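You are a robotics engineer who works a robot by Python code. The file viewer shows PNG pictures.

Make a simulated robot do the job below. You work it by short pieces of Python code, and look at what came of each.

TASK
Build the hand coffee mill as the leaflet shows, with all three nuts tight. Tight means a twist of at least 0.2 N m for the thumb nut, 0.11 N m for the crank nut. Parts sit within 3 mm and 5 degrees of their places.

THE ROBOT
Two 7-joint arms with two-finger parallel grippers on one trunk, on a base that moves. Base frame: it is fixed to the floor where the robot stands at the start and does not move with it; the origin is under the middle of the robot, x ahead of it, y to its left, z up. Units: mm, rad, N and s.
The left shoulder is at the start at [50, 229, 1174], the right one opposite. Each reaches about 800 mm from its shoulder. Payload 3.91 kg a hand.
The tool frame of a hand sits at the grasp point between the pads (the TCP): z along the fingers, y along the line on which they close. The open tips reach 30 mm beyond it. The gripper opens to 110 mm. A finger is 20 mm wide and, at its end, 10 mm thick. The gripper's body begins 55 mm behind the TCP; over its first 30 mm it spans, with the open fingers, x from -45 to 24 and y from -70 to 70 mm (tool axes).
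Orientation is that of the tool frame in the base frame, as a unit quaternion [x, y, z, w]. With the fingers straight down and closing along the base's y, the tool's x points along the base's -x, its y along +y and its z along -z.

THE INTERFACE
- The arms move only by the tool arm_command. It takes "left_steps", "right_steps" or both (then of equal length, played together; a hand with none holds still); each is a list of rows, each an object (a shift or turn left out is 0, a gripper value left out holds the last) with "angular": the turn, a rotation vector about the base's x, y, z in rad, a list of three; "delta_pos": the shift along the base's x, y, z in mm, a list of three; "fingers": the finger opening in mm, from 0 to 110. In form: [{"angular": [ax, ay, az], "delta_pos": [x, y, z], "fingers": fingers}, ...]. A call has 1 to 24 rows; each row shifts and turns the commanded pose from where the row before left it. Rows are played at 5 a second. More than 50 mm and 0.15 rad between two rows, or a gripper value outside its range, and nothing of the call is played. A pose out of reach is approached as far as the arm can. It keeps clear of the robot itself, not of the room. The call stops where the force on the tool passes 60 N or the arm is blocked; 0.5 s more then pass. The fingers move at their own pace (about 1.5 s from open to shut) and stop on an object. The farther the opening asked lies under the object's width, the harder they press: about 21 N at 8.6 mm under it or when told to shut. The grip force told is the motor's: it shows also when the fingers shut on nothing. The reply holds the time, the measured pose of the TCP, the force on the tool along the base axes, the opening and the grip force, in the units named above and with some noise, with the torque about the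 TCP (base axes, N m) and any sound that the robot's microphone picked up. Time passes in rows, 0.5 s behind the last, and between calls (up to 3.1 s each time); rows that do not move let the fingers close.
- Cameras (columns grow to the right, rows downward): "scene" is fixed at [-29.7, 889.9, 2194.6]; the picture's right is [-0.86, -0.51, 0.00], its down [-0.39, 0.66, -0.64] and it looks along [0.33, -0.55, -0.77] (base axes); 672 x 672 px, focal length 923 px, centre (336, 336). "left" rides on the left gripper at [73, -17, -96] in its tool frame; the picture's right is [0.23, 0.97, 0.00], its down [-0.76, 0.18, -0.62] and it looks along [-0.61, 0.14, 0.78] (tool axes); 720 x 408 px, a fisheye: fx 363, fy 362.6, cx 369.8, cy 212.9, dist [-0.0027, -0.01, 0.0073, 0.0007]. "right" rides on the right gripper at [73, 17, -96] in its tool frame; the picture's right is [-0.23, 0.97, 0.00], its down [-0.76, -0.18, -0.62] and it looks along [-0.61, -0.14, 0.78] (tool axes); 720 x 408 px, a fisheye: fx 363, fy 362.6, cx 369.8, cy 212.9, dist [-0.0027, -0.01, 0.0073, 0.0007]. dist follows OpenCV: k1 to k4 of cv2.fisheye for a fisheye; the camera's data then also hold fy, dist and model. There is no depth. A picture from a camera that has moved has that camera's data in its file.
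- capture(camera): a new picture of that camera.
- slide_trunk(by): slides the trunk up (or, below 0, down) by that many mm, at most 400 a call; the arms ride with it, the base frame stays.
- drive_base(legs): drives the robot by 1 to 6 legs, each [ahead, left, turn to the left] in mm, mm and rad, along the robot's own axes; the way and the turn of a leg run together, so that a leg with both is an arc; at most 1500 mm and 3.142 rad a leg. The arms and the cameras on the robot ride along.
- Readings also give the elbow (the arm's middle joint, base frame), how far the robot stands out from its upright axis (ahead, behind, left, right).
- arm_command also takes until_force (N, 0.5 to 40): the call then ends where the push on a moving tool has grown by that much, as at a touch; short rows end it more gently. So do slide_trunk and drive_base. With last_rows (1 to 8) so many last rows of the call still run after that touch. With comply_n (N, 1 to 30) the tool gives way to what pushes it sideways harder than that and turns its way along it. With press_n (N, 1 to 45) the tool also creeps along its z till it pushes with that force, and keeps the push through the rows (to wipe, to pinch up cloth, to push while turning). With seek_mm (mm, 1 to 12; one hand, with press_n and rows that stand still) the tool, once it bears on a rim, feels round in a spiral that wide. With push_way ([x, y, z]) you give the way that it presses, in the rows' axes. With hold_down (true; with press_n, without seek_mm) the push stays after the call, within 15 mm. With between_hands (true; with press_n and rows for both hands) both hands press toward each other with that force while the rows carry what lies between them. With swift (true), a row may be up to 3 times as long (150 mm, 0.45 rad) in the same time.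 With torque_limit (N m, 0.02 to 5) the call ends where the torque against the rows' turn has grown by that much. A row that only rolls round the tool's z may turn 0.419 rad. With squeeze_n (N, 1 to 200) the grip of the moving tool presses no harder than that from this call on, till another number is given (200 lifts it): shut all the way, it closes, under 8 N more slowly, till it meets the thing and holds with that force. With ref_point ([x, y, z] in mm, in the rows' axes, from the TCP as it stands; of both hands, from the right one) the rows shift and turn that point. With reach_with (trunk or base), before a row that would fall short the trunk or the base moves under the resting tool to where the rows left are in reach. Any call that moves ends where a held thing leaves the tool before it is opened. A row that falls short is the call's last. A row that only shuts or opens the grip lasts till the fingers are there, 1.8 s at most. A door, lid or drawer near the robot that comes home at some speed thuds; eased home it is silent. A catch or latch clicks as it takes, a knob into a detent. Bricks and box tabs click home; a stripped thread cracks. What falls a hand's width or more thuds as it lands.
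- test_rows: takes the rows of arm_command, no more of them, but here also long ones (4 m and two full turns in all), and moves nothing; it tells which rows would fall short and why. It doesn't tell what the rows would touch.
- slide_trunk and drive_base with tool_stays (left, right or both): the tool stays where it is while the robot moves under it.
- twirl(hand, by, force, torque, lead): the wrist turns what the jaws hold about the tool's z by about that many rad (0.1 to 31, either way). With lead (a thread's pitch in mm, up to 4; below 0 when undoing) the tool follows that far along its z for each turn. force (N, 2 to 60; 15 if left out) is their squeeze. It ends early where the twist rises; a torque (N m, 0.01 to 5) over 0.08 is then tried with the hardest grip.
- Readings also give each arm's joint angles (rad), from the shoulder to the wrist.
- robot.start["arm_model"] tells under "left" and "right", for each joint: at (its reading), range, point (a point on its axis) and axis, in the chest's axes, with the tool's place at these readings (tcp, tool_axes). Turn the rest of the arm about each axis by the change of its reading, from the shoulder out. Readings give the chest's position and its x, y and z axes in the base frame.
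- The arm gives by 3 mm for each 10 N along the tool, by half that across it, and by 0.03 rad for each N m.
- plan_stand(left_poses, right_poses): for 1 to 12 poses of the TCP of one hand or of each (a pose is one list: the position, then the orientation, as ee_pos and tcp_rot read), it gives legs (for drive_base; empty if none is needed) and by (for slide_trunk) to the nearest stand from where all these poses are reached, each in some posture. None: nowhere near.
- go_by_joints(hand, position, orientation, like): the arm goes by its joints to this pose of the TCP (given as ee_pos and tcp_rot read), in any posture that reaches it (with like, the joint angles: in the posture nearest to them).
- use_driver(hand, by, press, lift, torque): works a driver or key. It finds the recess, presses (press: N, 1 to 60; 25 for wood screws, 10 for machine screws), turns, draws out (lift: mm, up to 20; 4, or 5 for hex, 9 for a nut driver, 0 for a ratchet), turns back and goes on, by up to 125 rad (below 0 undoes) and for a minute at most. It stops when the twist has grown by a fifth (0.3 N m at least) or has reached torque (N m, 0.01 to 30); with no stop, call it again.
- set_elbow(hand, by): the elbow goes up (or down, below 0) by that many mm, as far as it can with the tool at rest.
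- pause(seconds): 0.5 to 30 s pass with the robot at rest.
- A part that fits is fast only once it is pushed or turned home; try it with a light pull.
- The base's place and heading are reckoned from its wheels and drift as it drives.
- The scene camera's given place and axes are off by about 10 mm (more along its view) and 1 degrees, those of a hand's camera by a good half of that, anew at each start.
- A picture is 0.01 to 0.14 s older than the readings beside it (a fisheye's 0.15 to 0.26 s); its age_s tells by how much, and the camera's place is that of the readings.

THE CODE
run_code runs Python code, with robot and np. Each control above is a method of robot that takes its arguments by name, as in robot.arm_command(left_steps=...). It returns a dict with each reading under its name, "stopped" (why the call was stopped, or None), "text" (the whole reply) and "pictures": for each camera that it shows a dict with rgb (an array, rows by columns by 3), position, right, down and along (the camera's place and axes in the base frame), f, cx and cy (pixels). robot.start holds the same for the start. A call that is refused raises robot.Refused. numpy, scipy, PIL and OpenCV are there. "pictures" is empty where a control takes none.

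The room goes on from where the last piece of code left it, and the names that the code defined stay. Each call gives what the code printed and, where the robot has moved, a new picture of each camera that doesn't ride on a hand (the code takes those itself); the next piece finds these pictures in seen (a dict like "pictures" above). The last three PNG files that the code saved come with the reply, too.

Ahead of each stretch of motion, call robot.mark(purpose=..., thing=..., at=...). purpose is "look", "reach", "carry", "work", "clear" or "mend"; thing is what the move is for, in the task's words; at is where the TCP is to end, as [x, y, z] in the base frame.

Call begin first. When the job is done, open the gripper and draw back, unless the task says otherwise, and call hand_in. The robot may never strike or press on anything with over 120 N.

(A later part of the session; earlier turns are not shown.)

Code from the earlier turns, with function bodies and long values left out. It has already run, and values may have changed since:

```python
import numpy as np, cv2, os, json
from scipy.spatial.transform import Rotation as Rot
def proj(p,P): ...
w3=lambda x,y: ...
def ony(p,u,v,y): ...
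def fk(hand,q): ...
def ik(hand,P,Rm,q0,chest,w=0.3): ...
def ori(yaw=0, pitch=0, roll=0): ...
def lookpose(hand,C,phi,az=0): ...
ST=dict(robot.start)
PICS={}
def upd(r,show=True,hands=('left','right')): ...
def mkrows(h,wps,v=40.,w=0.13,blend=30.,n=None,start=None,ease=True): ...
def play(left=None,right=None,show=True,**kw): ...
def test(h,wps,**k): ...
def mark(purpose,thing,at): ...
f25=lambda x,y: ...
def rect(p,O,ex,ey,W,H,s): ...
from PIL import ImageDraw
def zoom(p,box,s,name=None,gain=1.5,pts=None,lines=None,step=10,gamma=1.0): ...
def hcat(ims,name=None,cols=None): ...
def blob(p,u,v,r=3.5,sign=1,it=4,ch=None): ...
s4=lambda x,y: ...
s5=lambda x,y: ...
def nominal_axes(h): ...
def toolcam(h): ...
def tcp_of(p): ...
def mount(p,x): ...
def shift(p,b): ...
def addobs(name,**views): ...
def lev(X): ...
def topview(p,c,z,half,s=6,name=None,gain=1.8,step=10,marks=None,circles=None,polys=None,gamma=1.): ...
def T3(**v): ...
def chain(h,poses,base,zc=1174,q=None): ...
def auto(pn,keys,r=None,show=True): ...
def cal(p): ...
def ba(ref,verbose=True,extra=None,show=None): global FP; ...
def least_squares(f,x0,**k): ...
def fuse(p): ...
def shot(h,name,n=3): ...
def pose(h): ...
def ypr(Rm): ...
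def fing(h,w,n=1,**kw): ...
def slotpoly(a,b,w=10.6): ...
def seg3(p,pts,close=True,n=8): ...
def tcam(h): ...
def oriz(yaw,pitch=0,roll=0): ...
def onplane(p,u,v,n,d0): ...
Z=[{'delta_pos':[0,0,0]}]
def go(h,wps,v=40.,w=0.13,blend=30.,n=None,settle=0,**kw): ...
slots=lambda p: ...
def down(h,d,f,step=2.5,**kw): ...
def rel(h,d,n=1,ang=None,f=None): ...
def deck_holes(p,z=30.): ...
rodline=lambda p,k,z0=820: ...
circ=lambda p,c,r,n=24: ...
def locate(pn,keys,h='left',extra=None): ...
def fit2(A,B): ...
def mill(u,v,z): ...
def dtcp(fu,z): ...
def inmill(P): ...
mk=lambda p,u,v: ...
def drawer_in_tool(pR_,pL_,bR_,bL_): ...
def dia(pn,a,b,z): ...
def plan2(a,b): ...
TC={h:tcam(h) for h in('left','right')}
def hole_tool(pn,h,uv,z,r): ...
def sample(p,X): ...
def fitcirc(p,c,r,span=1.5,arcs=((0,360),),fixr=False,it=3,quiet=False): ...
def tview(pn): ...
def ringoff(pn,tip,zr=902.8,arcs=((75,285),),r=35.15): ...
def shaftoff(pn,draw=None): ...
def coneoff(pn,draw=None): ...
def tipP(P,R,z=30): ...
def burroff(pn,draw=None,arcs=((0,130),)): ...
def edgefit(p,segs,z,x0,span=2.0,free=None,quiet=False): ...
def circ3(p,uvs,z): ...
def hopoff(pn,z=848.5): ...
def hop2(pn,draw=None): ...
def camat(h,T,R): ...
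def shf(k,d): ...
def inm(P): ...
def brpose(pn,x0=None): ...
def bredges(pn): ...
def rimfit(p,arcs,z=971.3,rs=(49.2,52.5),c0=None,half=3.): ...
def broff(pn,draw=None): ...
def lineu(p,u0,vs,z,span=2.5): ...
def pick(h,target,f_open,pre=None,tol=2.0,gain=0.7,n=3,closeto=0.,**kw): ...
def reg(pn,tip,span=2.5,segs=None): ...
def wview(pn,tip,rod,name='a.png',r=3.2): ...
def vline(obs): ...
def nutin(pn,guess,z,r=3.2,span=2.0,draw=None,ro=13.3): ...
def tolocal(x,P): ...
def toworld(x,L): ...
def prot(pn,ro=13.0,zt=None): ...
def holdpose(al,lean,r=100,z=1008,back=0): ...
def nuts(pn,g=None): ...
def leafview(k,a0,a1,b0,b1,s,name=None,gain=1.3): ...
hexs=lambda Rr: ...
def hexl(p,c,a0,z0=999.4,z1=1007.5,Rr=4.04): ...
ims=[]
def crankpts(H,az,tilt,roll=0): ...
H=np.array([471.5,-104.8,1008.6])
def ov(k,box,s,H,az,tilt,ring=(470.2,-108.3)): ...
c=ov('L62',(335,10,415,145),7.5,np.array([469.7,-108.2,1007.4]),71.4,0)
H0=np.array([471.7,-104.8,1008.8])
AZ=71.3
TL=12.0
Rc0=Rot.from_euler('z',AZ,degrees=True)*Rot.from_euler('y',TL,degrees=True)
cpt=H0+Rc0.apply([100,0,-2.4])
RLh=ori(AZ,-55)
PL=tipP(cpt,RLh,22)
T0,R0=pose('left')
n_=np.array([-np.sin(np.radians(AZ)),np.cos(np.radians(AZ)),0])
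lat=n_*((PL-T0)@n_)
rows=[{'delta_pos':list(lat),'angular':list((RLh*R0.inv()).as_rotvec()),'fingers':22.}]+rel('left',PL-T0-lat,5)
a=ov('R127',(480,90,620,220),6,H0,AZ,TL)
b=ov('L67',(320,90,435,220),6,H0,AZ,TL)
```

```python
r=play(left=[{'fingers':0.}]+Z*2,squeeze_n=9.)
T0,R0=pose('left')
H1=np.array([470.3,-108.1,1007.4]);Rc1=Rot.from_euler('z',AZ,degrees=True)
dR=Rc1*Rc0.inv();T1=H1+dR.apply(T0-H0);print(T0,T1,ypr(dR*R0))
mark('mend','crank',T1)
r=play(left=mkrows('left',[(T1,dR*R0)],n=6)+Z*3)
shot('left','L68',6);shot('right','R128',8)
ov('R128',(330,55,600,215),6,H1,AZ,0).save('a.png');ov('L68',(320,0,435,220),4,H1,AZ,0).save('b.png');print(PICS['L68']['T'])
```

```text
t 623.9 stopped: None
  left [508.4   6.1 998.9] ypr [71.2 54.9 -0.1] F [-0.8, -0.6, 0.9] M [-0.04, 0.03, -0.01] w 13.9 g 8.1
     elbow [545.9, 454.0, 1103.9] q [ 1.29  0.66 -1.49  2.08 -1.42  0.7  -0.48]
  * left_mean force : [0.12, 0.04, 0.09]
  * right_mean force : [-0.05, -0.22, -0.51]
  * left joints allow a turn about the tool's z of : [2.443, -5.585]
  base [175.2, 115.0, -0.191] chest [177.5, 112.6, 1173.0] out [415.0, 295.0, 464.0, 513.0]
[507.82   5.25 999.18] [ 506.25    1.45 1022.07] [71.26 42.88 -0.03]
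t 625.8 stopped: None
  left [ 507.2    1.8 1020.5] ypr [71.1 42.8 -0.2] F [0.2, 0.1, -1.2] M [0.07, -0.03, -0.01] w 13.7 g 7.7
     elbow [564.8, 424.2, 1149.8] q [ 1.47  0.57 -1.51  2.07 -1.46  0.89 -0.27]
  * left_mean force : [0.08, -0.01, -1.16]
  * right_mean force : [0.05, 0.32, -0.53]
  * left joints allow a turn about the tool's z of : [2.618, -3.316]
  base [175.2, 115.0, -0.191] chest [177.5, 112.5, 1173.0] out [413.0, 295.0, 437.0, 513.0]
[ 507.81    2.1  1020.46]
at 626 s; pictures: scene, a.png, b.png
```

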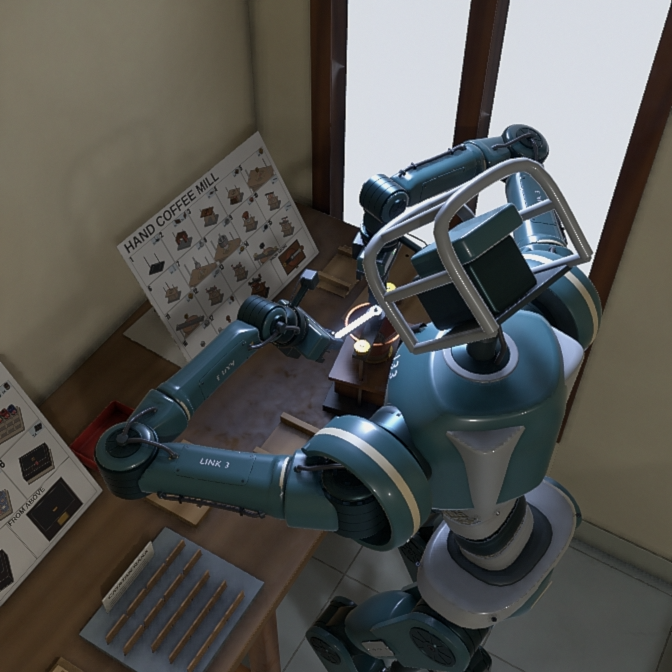

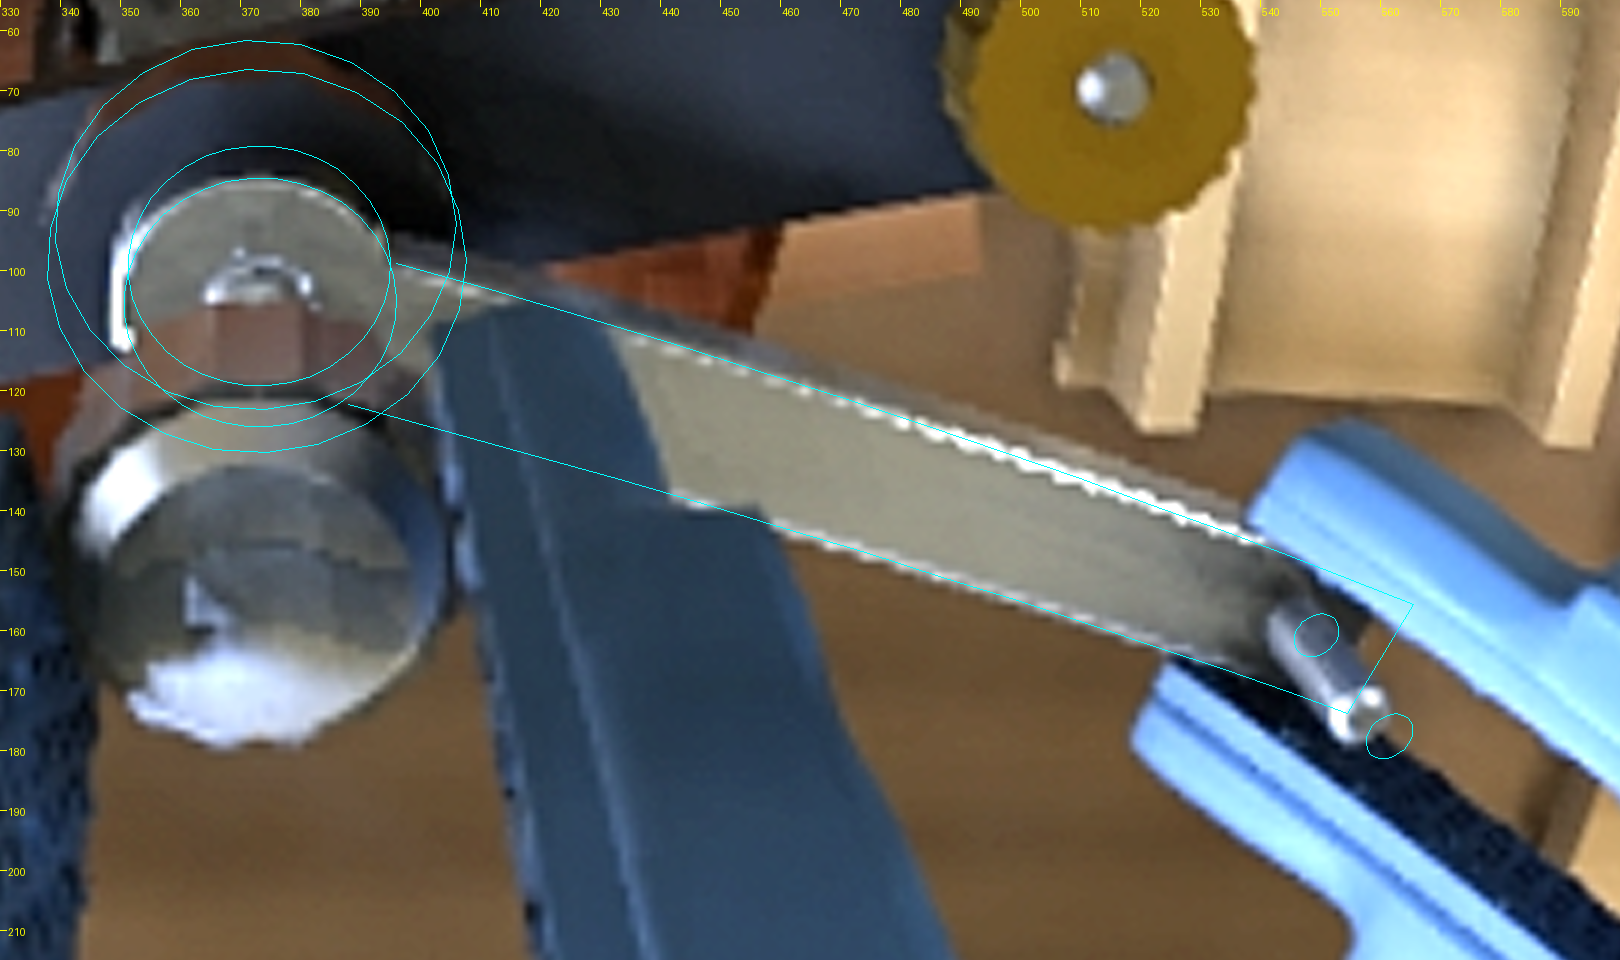

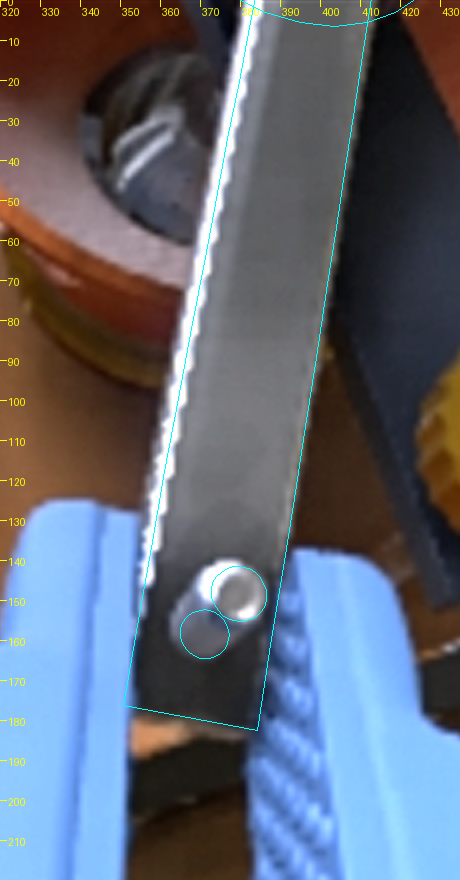

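```python
print('pin top',T3(R128=(556.3,174),L68=(377.7,147.3)),'foot',T3(R128=(545.5,158.7),L68=(369.7,156)))
for dz in (-25,-35):
    for sgn in (-1,1):
        rows=[{'delta_pos':[2,0,dz]}]+[{'angular':[0,0,sgn*0.2]}]*(11 if sgn<0 else 21)
        print(dz,sgn,robot.test_rows(right_steps=rows)['text'][:600]);print()
print(TC['left']['position'],TC['right']['position'])
q=cal('L68');print(q['position'],np.linalg.norm(q['position'][:2]-H1[:2]))
```

```text
pin top (array([ 502.3,  -14.8, 1020.3]), [0.2, 0.2]) foot (array([ 502.3,  -14.9, 1005.1]), [0.0, 0.0])
-25 -1 every row is in reach

-25 1 right hand would fall short: row 22 (row 22: joint 6, 7 at its end (1 is at the shoulder); short by 1.0 mm and 0.105 rad; another posture of the arm reaches the last pose; with reach_with the robot looks for a place from which the rows are in reach)

-35 -1 every row is in reach

-35 1 right hand would fall short: row 22 (row 22: joint 6, 7 at its end (1 is at the shoulder); short by 1.0 mm and 0.105 rad; another posture of the arm reaches the last pose; with reach_with the robot looks for a place from which the rows are in reach)

[ 68.99 -17.87 -95.42] [ 60.67  12.58 -89.94]
[ 528.96   10.03 1137.39] 131.88787420258922
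at 626 s; pictures: scene
```

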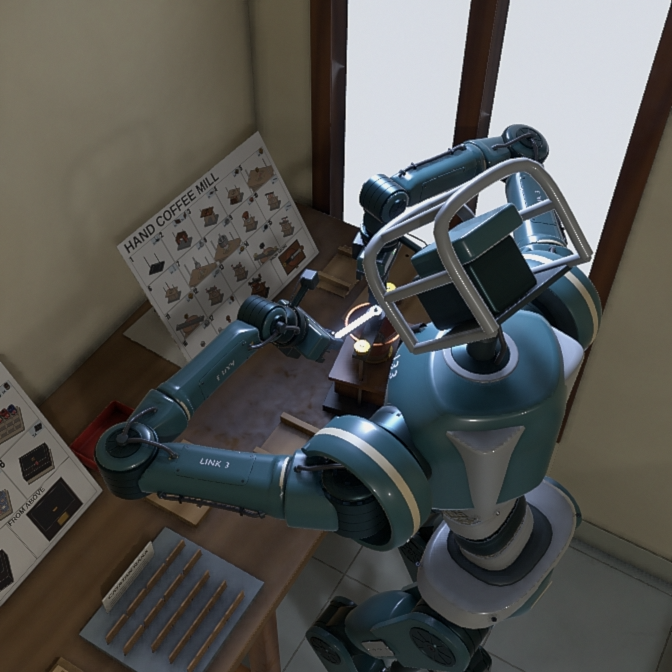

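```python
mark('carry','cap nut',[470.3,-108.3,1043])
r=play(right=rel('right',[0.8,0,-18.5],4)+Z*2,left=rel('left',[-0.3,0,1.6],2)+Z*4)
shot('right','R129',8);shot('left','L69',6)
p=cal('R129');print(p['T'],PICS['L69']['T']);x=nuts('R129')
c,r_=fitcirc(p,[470.3,-108.3,1007.4],10.6,span=1.5,arcs=((130,240),),fixr=True)
cK,rK=fitcirc(p,[470.3,-108.3,999.4],16.9,span=1.5,arcs=((110,280),))
cn,rn=fitcirc(p,p['T']+[0,0,-20.8],12.2,span=1.2,arcs=((-40,60),(140,240)),fixr=True)
zoom(p,(320,60,430,190),8,gain=1.8,name='a.png',lines=[circ(p,c,10.6),circ(p,cK,rK),circ(p,cn,rn),circ(p,cn-[0,0,11.3],rn)])
```

```text
t 627.1 stopped: None
  left [ 507.3    1.6 1021.4] ypr [71.1 42.8 -0.2] F [-0.3, 0.0, -1.7] M [0.09, -0.06, 0.0] w 13.7 g 7.3
     elbow [566.0, 422.6, 1147.1] q [ 1.48  0.57 -1.51  2.07 -1.46  0.89 -0.27]
  right [ 469.8 -107.6 1054.1] ypr [10.1  0.1 -0.1] F [-0.6, -0.6, -0.1] M [0.0, 0.02, -0.01] w 23.5 g 21.1
     elbow [349.1, -381.4, 1209.1] q [ 1.73  0.86 -1.47  2.26  1.79 -1.68  1.04]
  * left_mean force : [0.08, 0.14, -1.07]
  * right_mean force : [-0.06, 0.04, -0.38]
  * left joints allow a turn about the tool's z of : [2.618, -3.316]
  * right joints allow a turn about the tool's z of : [1.92, -4.014]
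  base [175.2, 115.0, -0.191] chest [177.6, 112.6, 1173.0] out [412.0, 295.0, 437.0, 513.0]
[ 470.03 -108.04 1053.35] [ 506.91    1.45 1021.51]
nuts [ 483.47 -182.61] [456.06 -36.07] len 149.08 yaw 10.60
circle [ 469.41 -109.09 1007.4 ] r 10.60 n 28 med 0.10
circle [ 469.37 -109.12  999.4 ] r 16.38 n 43 med 0.11
circle [ 471.04 -107.68 1032.55] r 12.20 n 50 med 0.13
at 627 s; pictures: scene, a.png
```

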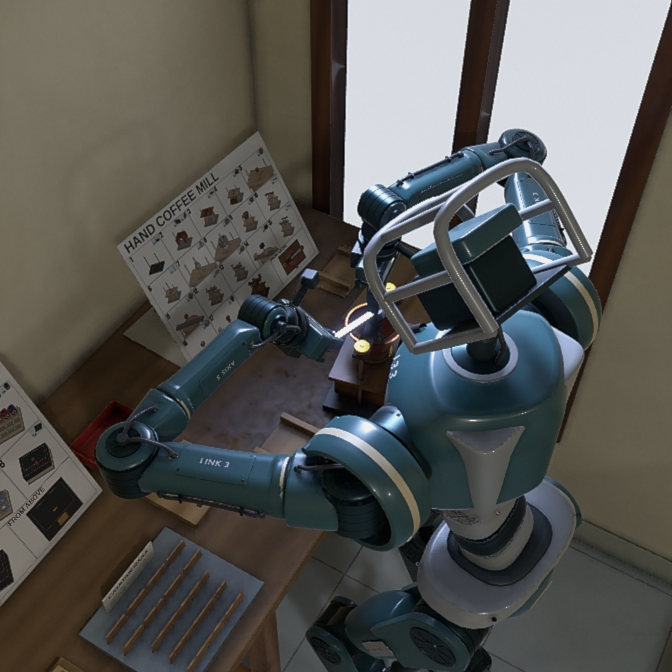

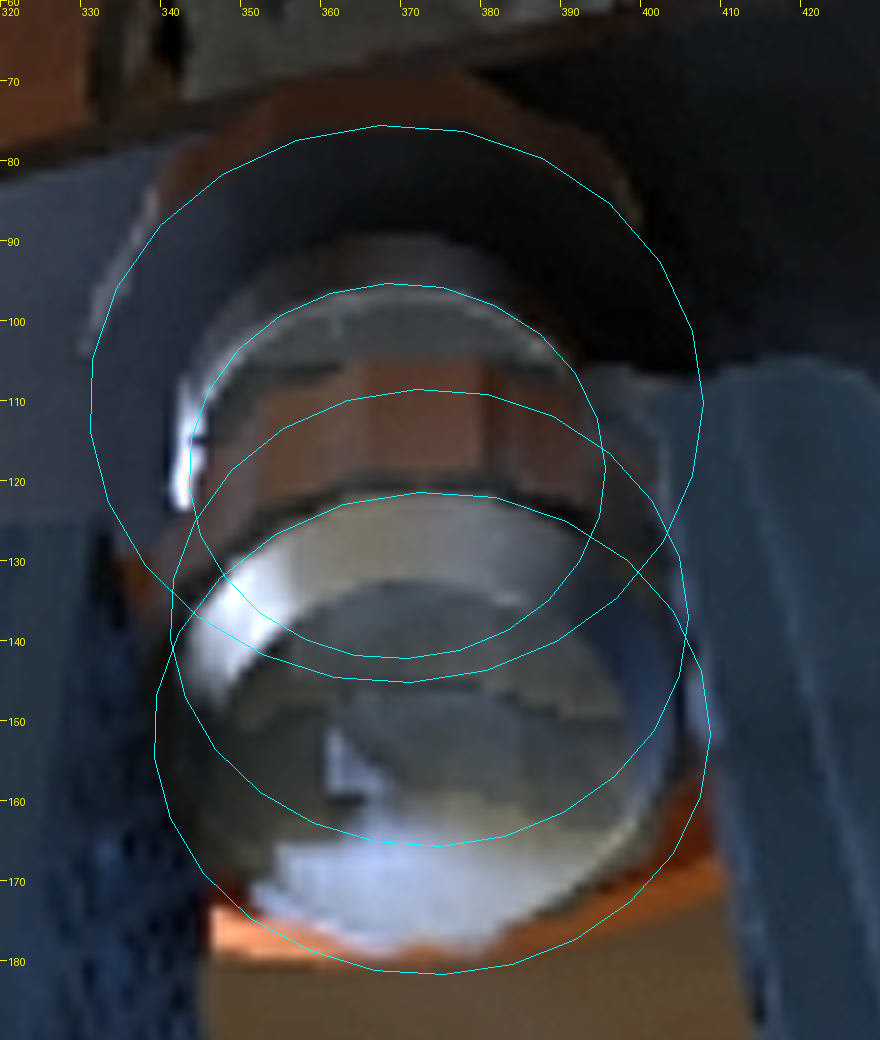

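```python
r=play(right=rel('right',[-0.6,-1.0,-0.5],1)+Z,show=False)
shot('right','R130',4);p=cal('R130');c,r_=fitcirc(p,[469.4,-109.1,1007.4],10.6,span=1.5,arcs=((130,240),),fixr=True);print(p['T'],c-p['T'])
r=down('right',14,2.5,step=1.5)
shot('right','R131',6);p=cal('R131');print(p['T'],ST['left_contact_force'])
cK,rK=fitcirc(p,[469.4,-109.1,999.4],16.6,span=1.5,arcs=((110,280),))
zoom(p,(320,60,430,190),7,gain=1.8,name='a.png',lines=[circ(p,cK,rK)])
```

```text
circle [ 470.34 -108.41 1007.4 ] r 10.60 n 28 med 0.06
[ 470.44 -108.44 1053.83] [ -0.11   0.03 -46.43]
t 630.0 stopped: stopped in row 9 (right hand): the force on the tool changed by as much as was asked; the commanded pose now lies on the row's line, as far along as the tool got
  right [ 470.1 -108.4 1045.4] ypr [10.2  0.1 -0.1] F [-0.7, 0.6, 0.2] M [-0.01, -0.02, 0.02] w 23.5 g 20.8
     elbow [347.4, -382.4, 1203.0] q [ 1.71  0.87 -1.48  2.27  1.77 -1.66  1.04]
  * right joints allow a turn about the tool's z of : [1.92, -4.014]
  * stopped in row 9 (right hand) : the force on the tool changed by as much as was asked; the commanded pose now lies on the row's line, as far along as the tool got
  base [175.2, 115.0, -0.191] chest [177.5, 112.6, 1173.0] out [412.0, 295.0, 437.0, 514.0]
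[ 470.17 -109.07 1045.75] [-0.3, 0.3, -1.4]
circle [ 471.42 -108.7   999.4 ] r 17.52 n 43 med 0.23
at 630 s; pictures: scene, a.png
```

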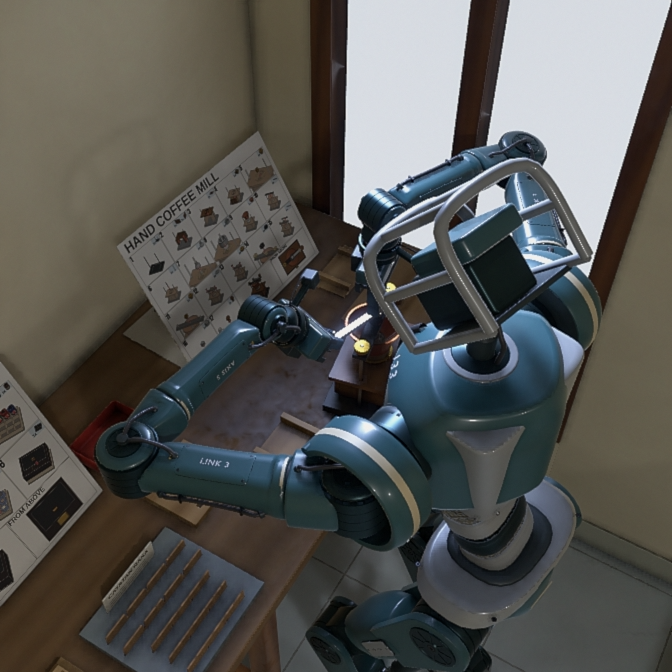

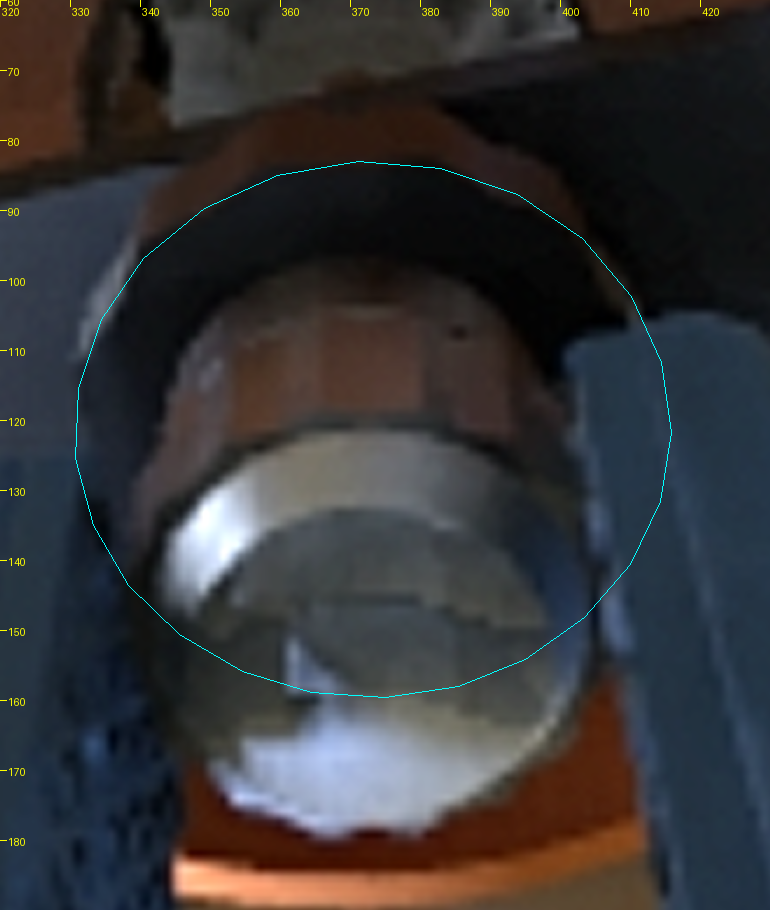

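```python
mark('work','crank nut',[470.3,-108.6,1039.5])
r=play(right=Z*4,press_n=3.)
print(pose('right')[0])
r=robot.twirl(hand='right',by=12.5,force=15,lead=1.0);upd(r)
print(r['text'][:500])
shot('right','R132',6);shot('left','L70',6);p=cal('R132');print(p['T'],ypr(p['R']))
a=zoom(p,(300,60,450,200),6,gain=1.8);b=zoom(cal('L70'),(320,0,435,220),4,gain=2);hcat([a,b],'a.png')
```

```text
t 631.0 stopped: None
  right [ 470.2 -108.4 1045.3] ypr [10.1  0.1 -0.1] F [-0.6, -0.2, 2.5] M [0.0, 0.01, -0.04] w 23.5 g 21.0
     elbow [345.5, -383.2, 1202.5] q [ 1.71  0.87 -1.48  2.27  1.77 -1.67  1.04]
  * left_mean force : [0.51, 0.66, -0.69]
  * right_mean force : [-0.29, -0.35, 2.77]
  * right joints allow a turn about the tool's z of : [1.92, -4.014]
  base [175.2, 115.0, -0.191] chest [177.4, 112.7, 1173.0] out [412.0, 295.0, 437.0, 514.0]
[ 470.26 -109.09 1045.64]
t 676.5 stopped: None
  left [ 507.1    1.6 1021.4] ypr [71.1 42.8 -0.2] F [0.3, -0.2, -0.7] M [0.06, -0.02, -0.05] w 13.7 g 7.5
     elbow [566.0, 422.6, 1147.1] q [ 1.48  0.57 -1.51  2.07 -1.46  0.89 -0.27]
  right [ 469.3 -108.7 1044.4] ypr [13.6  0.1  0.1] F [-0.2, 0.7, 0.0] M [0.04, -0.02, -0.02] w 37.2 g 0.0
     elbow [361.1, -366.1, 1128.0] q [ 1.33  0.79 -1.06  2.27  1.65 -1.93  1.02]
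  * left_mean force : [0.21, 0.35, -0.67]
  * right_mean force : [0.0, -0.22, 0.17]
  * fingers rolled : 12.497
  * strokes : 6
  base [175.2, 115.0, -0.191] chest [177.5, 112.6, 1172.8] out [412.0, 295.0, 437.0, 507.0]
t: 676.5
left_ee_pos: [507.1, 1.6, 1021.4]
left_tcp_rot: [-0.542, 0.757, -0.214, -0.296]
left_contact_force: [0.3, -0.2, -0.7]
left_mean force: [0.21, 0.35, -0.67]
left_moment: [0.06, -0.02, -0.05]
left_grip_width: 13.7
left_grasp_force: 7.5
left_joint angles: [1.475, 0.569, -1.508, 2.073, -1.459, 0.888, -0.265]
left_elbow: [566.0, 422.6, 1147.1]
right_ee_pos: [469.3, -108.7, 1044.4]
right_tcp_rot: [-0.118, 0.993, 0.001, -0.001]
right_contact_force: [-0.2, 0.7, 0.0]
right_mean force: [0.0, -0.22
[ 469.41 -108.66 1044.38] [13.59  0.01  0.15]
at 677 s; pictures: scene, a.png
```

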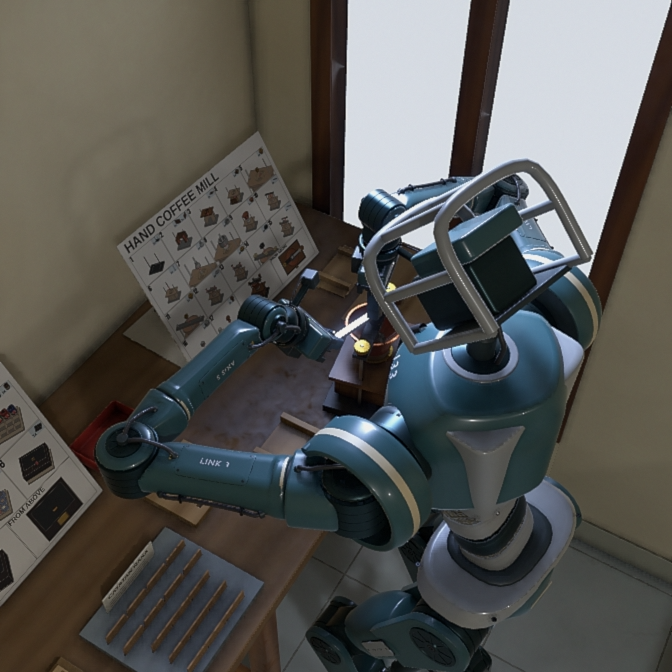

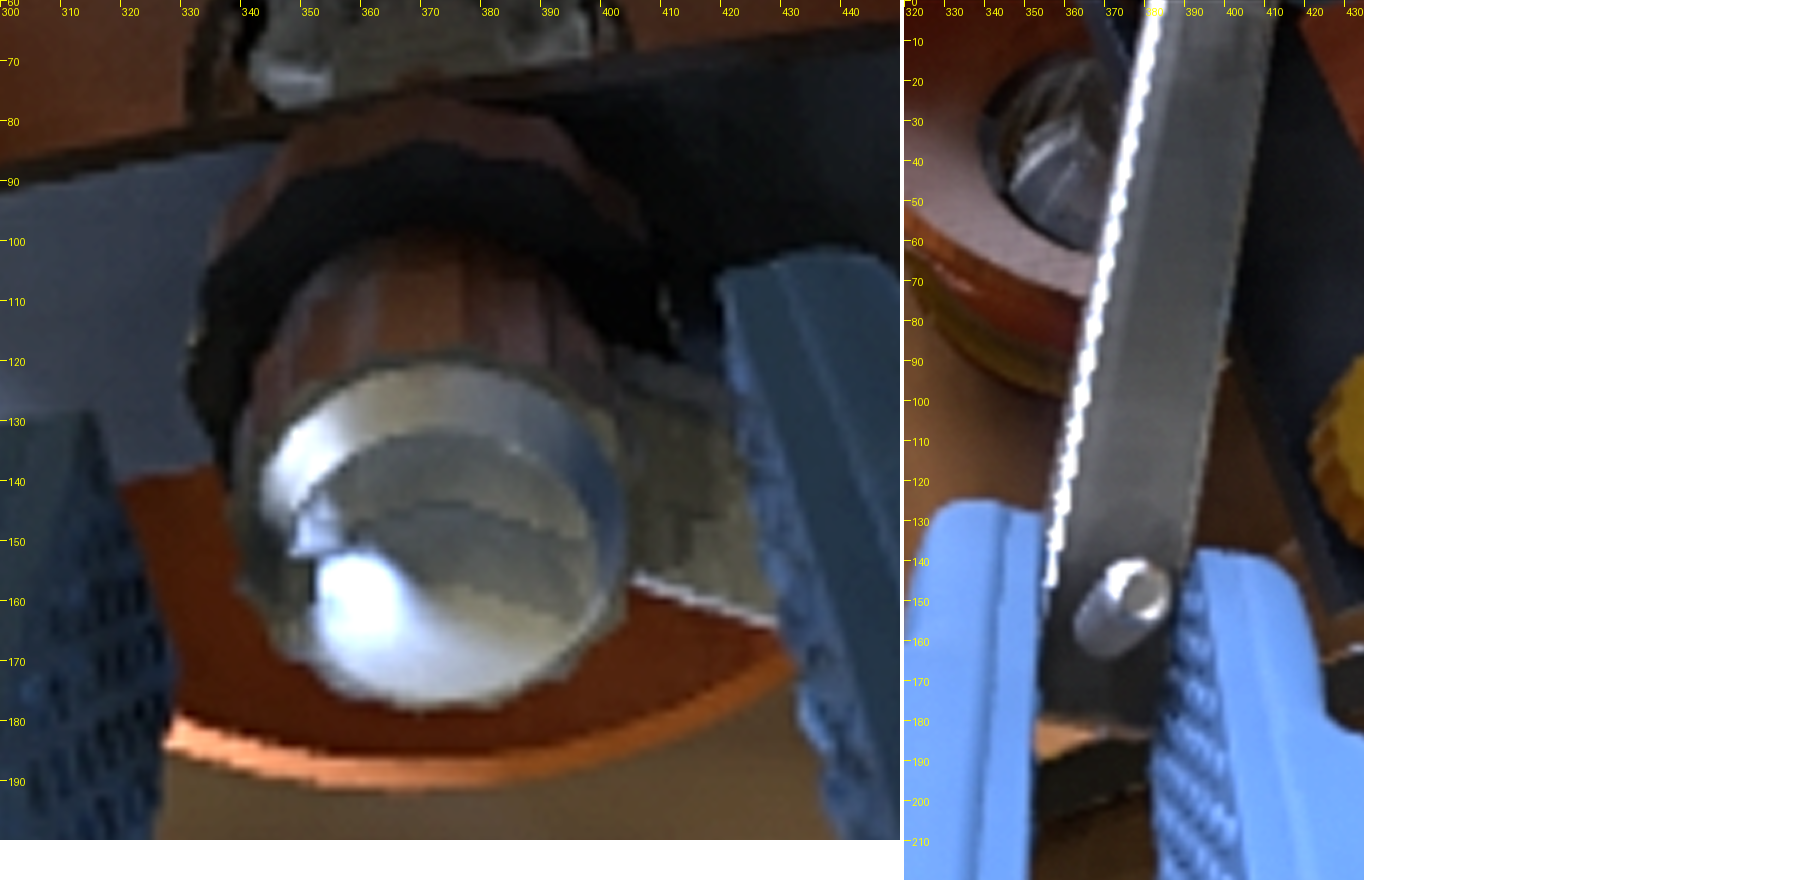

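```python
r=robot.twirl(hand='right',by=20,force=10,lead=1.0);upd(r)
shot('right','R133',6);shot('left','L71',6);p=cal('R133');print(p['T'],ypr(p['R']))
a=zoom(p,(300,60,450,200),6,gain=1.8);b=zoom(cal('L71'),(320,0,435,220),4,gain=2);hcat([a,b],'a.png')
```

```text
t 740.2 stopped: None
  left [ 507.1    1.6 1021.5] ypr [71.2 43.  -0.1] F [-0.2, 0.5, -0.3] M [0.03, 0.04, -0.02] w 13.7 g 8.0
     elbow [563.8, 425.3, 1145.6] q [ 1.48  0.57 -1.51  2.07 -1.46  0.89 -0.27]
  right [ 469.  -108.4 1041.9] ypr [79.7 -0.6 -0.2] F [-0.2, 0.1, 0.3] M [0.01, 0.02, 0.03] w 37.8 g 0.1
     elbow [366.0, -362.6, 1104.3] q [ 1.23  0.76 -0.96  2.28  1.62 -2.   -0.13]
  * left_mean force : [0.04, 0.6, -0.5]
  * right_mean force : [-0.12, -0.08, -0.09]
  * fingers rolled : 15.603
  * strokes : 8
  base [175.2, 115.0, -0.191] chest [177.5, 112.6, 1172.8] out [412.0, 295.0, 437.0, 501.0]
[ 469.41 -108.9  1041.95] [79.66 -0.6  -0.14]
at 740 s; pictures: scene, a.png
```

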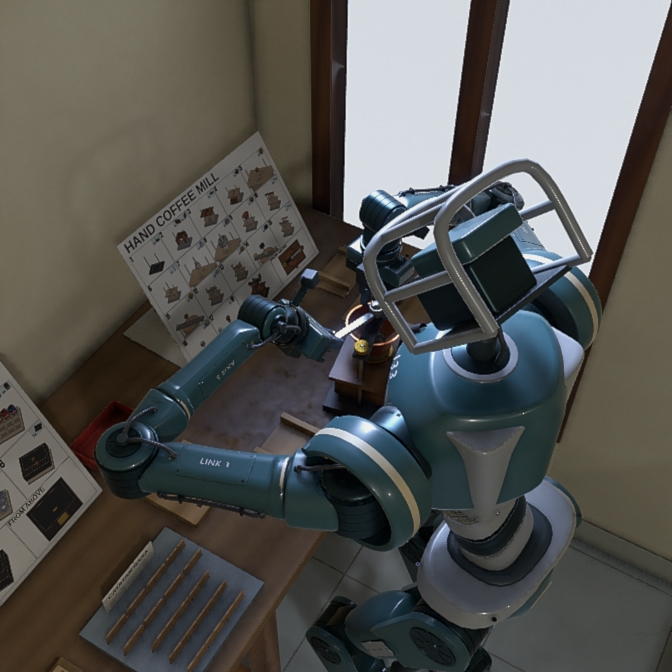

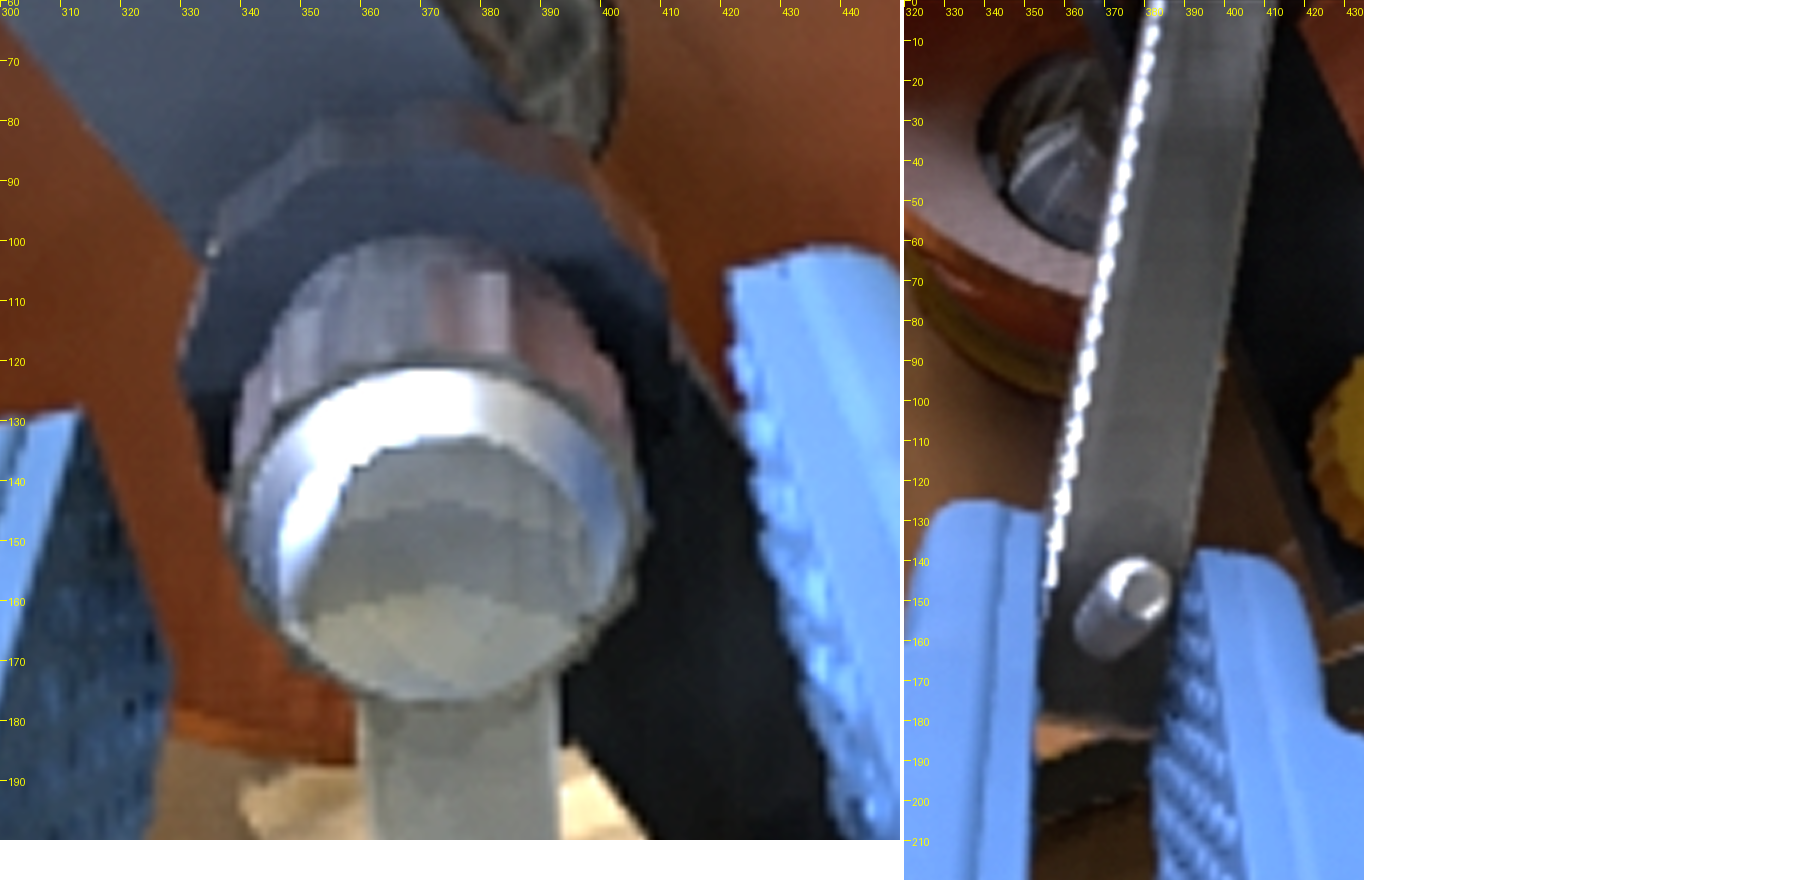

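```python
r=robot.set_elbow(hand='right',by=80);upd(r,hands=('right',))
shot('right','R134',6);p=cal('R134');print(p['T'],ypr(p['R']))
ct,rt=fitcirc(p,np.r_[p['T'][:2],1025.5],9,span=1.5)
cK,rK=fitcirc(p,[470,-108.5,999.4],16.6,span=1.5,arcs=((160,350),))
zoom(p,(300,60,450,200),6,gain=1.8,name='a.png',lines=[circ(p,ct,rt),circ(p,cK,rK)])
```

```text
t 741.3 stopped: None
  right [ 468.9 -108.3 1042. ] ypr [79.7 -0.5 -0.1] F [1.1, 1.1, -0.7] M [0.0, 0.02, 0.01] w 37.8 g 0.1
     elbow [351.4, -382.3, 1176.2] q [ 1.57  0.87 -1.35  2.28  1.71 -1.73 -0.16]
  base [175.2, 115.0, -0.191] chest [176.5, 113.2, 1175.9] out [412.0, 295.0, 437.0, 516.0]
[ 469.29 -108.76 1042.05] [79.67 -0.51 -0.11]
circle [ 469.32 -109.02 1025.5 ] r 8.87 n 90 med 0.09
circle [ 469.45 -108.97  999.4 ] r 16.04 n 48 med 0.14
at 741 s; pictures: scene, a.png
```

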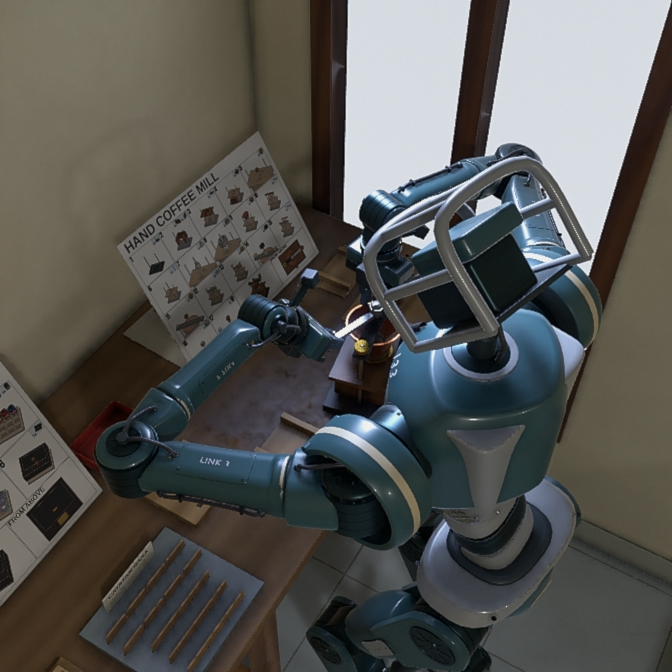

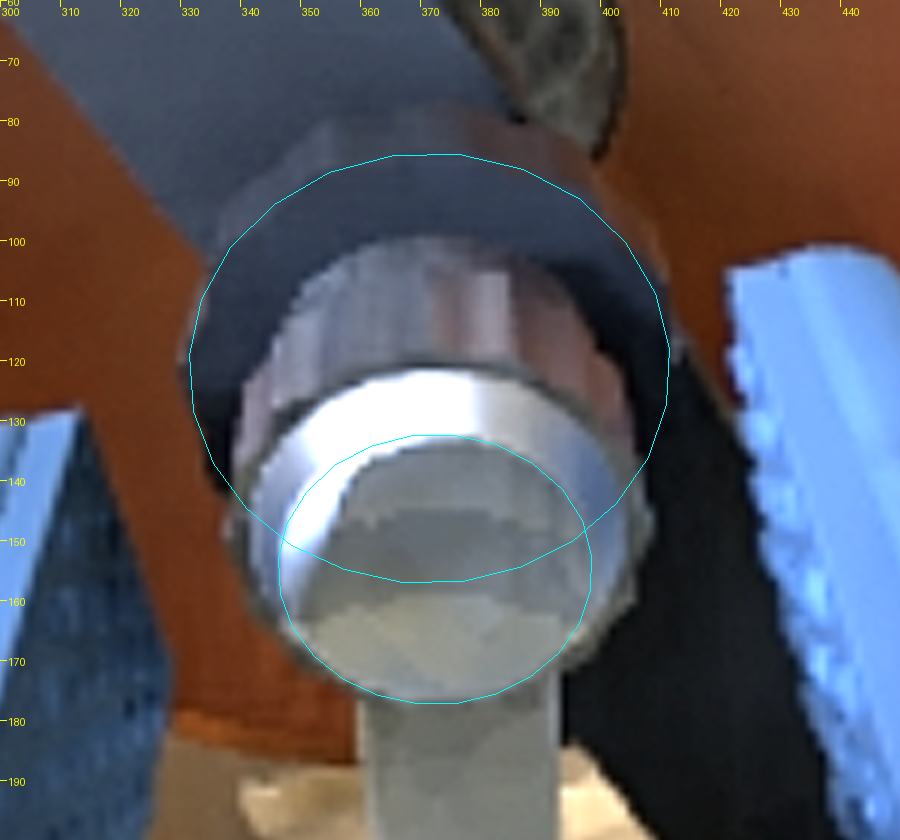

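```python
r=robot.twirl(hand='right',by=14,force=10,lead=1.0);upd(r)
shot('right','R135',6);shot('left','L72',6);p=cal('R135');print(p['T'],ypr(p['R']))
a=zoom(p,(300,60,450,200),6,gain=1.8);b=zoom(cal('L72'),(320,0,435,220),4,gain=2);hcat([a,b],'a.png')
```

```text
t 803.3 stopped: None
  left [ 507.2    1.6 1021.5] ypr [71.1 42.9 -0.3] F [-0.8, -0.2, -0.9] M [0.02, -0.02, 0.0] w 13.7 g 7.4
     elbow [563.7, 423.0, 1147.9] q [ 1.47  0.57 -1.51  2.07 -1.46  0.88 -0.27]
  right [ 471.1 -109.6 1042.7] ypr [176.7  -0.6  -1. ] F [0.3, 0.1, -0.2] M [-0.01, -0.02, 0.02] w 36.0 g 0.0
     elbow [360.9, -364.5, 1109.2] q [ 1.24  0.77 -0.98  2.27  1.62 -1.98 -1.84]
  * left_mean force : [-0.06, 0.14, -0.24]
  * right_mean force : [-0.06, 0.29, -0.06]
  * fingers rolled : 13.998
  * strokes : 9
  base [175.2, 115.0, -0.191] chest [176.7, 113.1, 1175.6] out [433.0, 295.0, 437.0, 503.0]
[ 470.52 -109.38 1043.15] [176.59  -0.58  -0.97]
at 803 s; pictures: scene, a.png
```

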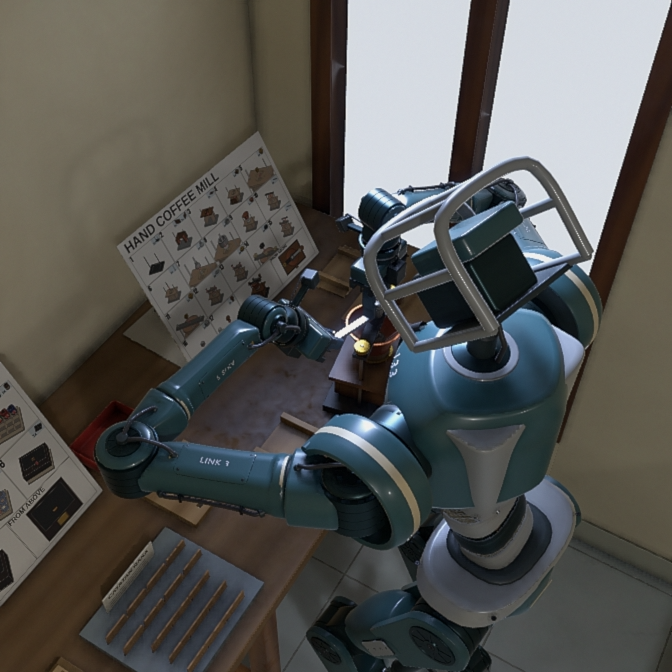

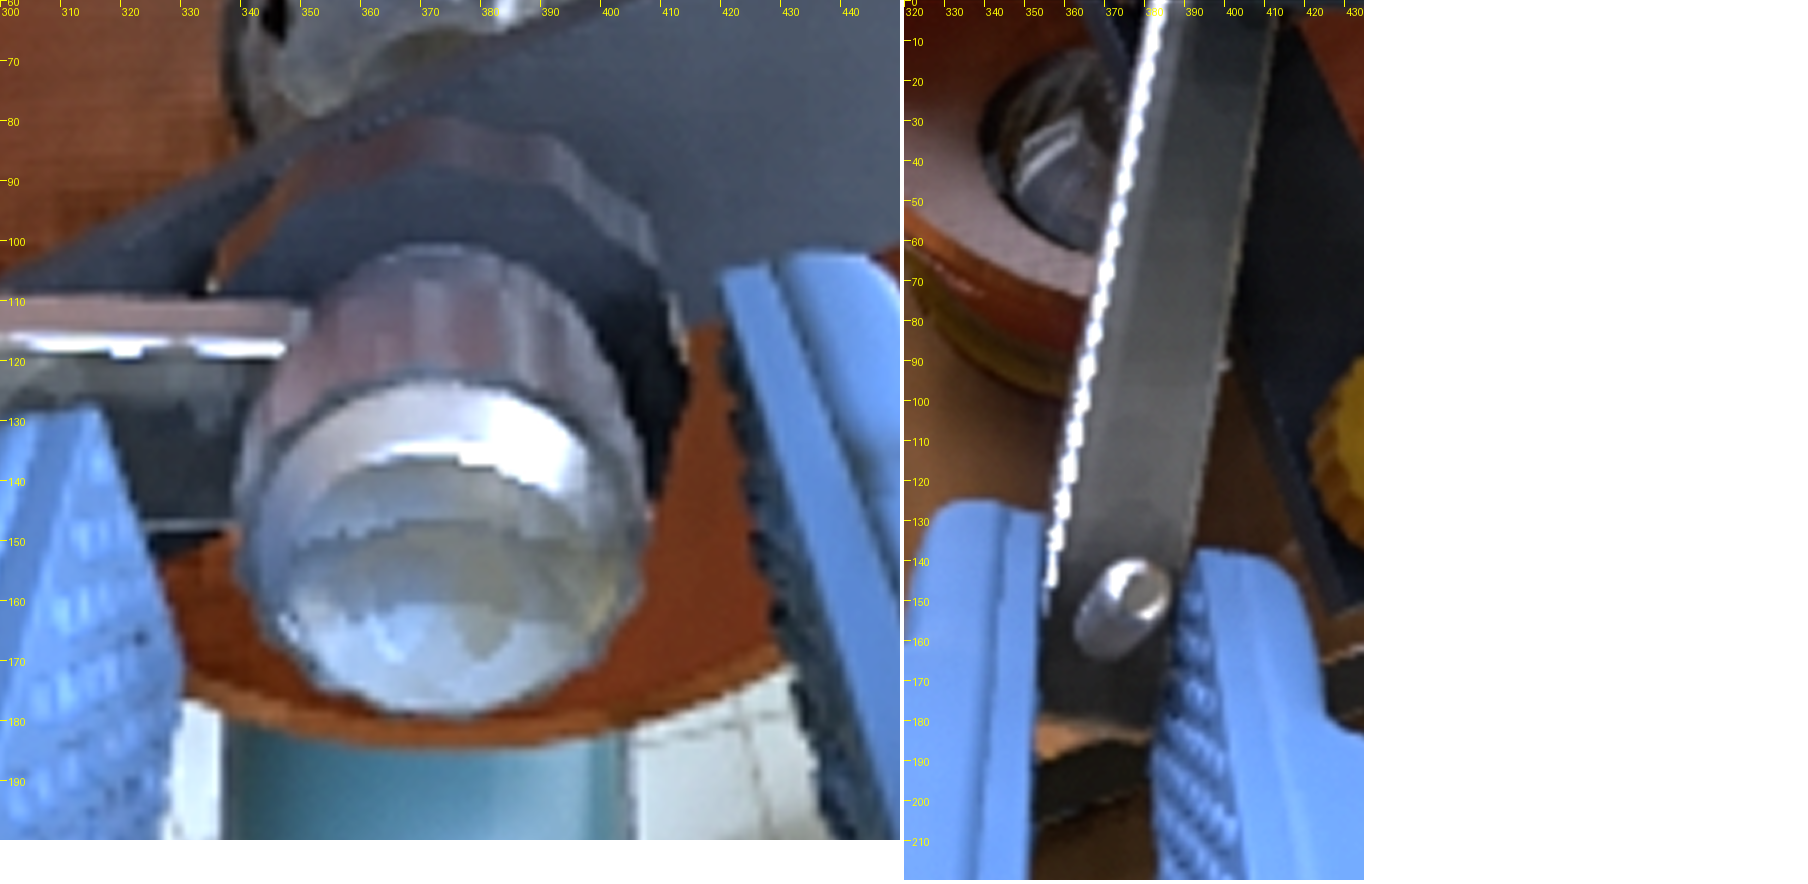

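```python
print(r['text'][-700:])
ims=[]
for k in ['R131','R132','R134','R135']:
    p=cal(k);az0=np.degrees(np.arctan2(*(p['position'][:2]-[470,-108.5])[::-1]))
    cK,rK=fitcirc(p,[469.8,-108.8,999.4],16.3,span=1.5,arcs=((az0-75,az0+75),),fixr=True,quiet=True)
    z0=p['T'][2]-16.5
    ct,rt=fitcirc(p,np.r_[p['T'][:2],z0],8.9,span=1.5,quiet=True)
    o=p['position'];d=ct-o;s=((cK[:2]-o[:2])@d[:2])/(d[:2]@d[:2])
    print(k,p['T'],'ring',cK[:2].round(2),'cap',ct.round(2),round(rt,2),'cap z if concentric %.1f'%(o[2]+s*d[2]))
    ims.append(zoom(p,(320,70,425,190),4.5,gain=1.8,lines=[circ(p,ct,rt),circ(p,cK,rK)]))
hcat(ims,'a.png')
```

```text
13, 2.072, -1.464, 0.881, -0.269]
left_elbow: [563.7, 423.0, 1147.9]
right_ee_pos: [471.1, -109.6, 1042.7]
right_tcp_rot: [1.0, -0.029, -0.005, -0.009]
right_contact_force: [0.3, 0.1, -0.2]
right_mean force: [-0.06, 0.29, -0.06]
right_moment: [-0.01, -0.02, 0.02]
right_grip_width: 36.0
right_grasp_force: 0.0
right_joint angles: [1.239, 0.771, -0.983, 2.267, 1.623, -1.976, -1.836]
right_elbow: [360.9, -364.5, 1109.2]
trunk travel left (down, up): [-396.0, 107.0]
robot x, y, heading: [175.2, 115.0, -0.191]
stands out: [433.0, 295.0, 437.0, 503.0]
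chest position: [176.7, 113.1, 1175.6]
chest axes: [[0.9816, -0.1908, 0.0], [0.1908, 0.9816, 0.0], [0.0, 0.0, 1.0]]
fingers rolled: 13.998
strokes: 9
R131 [ 470.17 -109.07 1045.75] ring [ 470.09 -109.11] cap [ 470.25 -109.17 1029.25] 9.24 cap z if concentric 1029.5
R132 [ 469.41 -108.66 1044.38] ring [ 469.34 -108.78] cap [ 469.13 -108.5  1027.88] 9.11 cap z if concentric 1027.5
R134 [ 469.29 -108.76 1042.05] ring [ 469.51 -108.66] cap [ 469.31 -109.05 1025.55] 8.87 cap z if concentric 1024.8
R135 [ 470.52 -109.38 1043.15] ring [ 469.05 -108.62] cap [ 469.82 -109.03 1026.65] 8.67 cap z if concentric 1025.2
at 803 s; pictures: a.png
```

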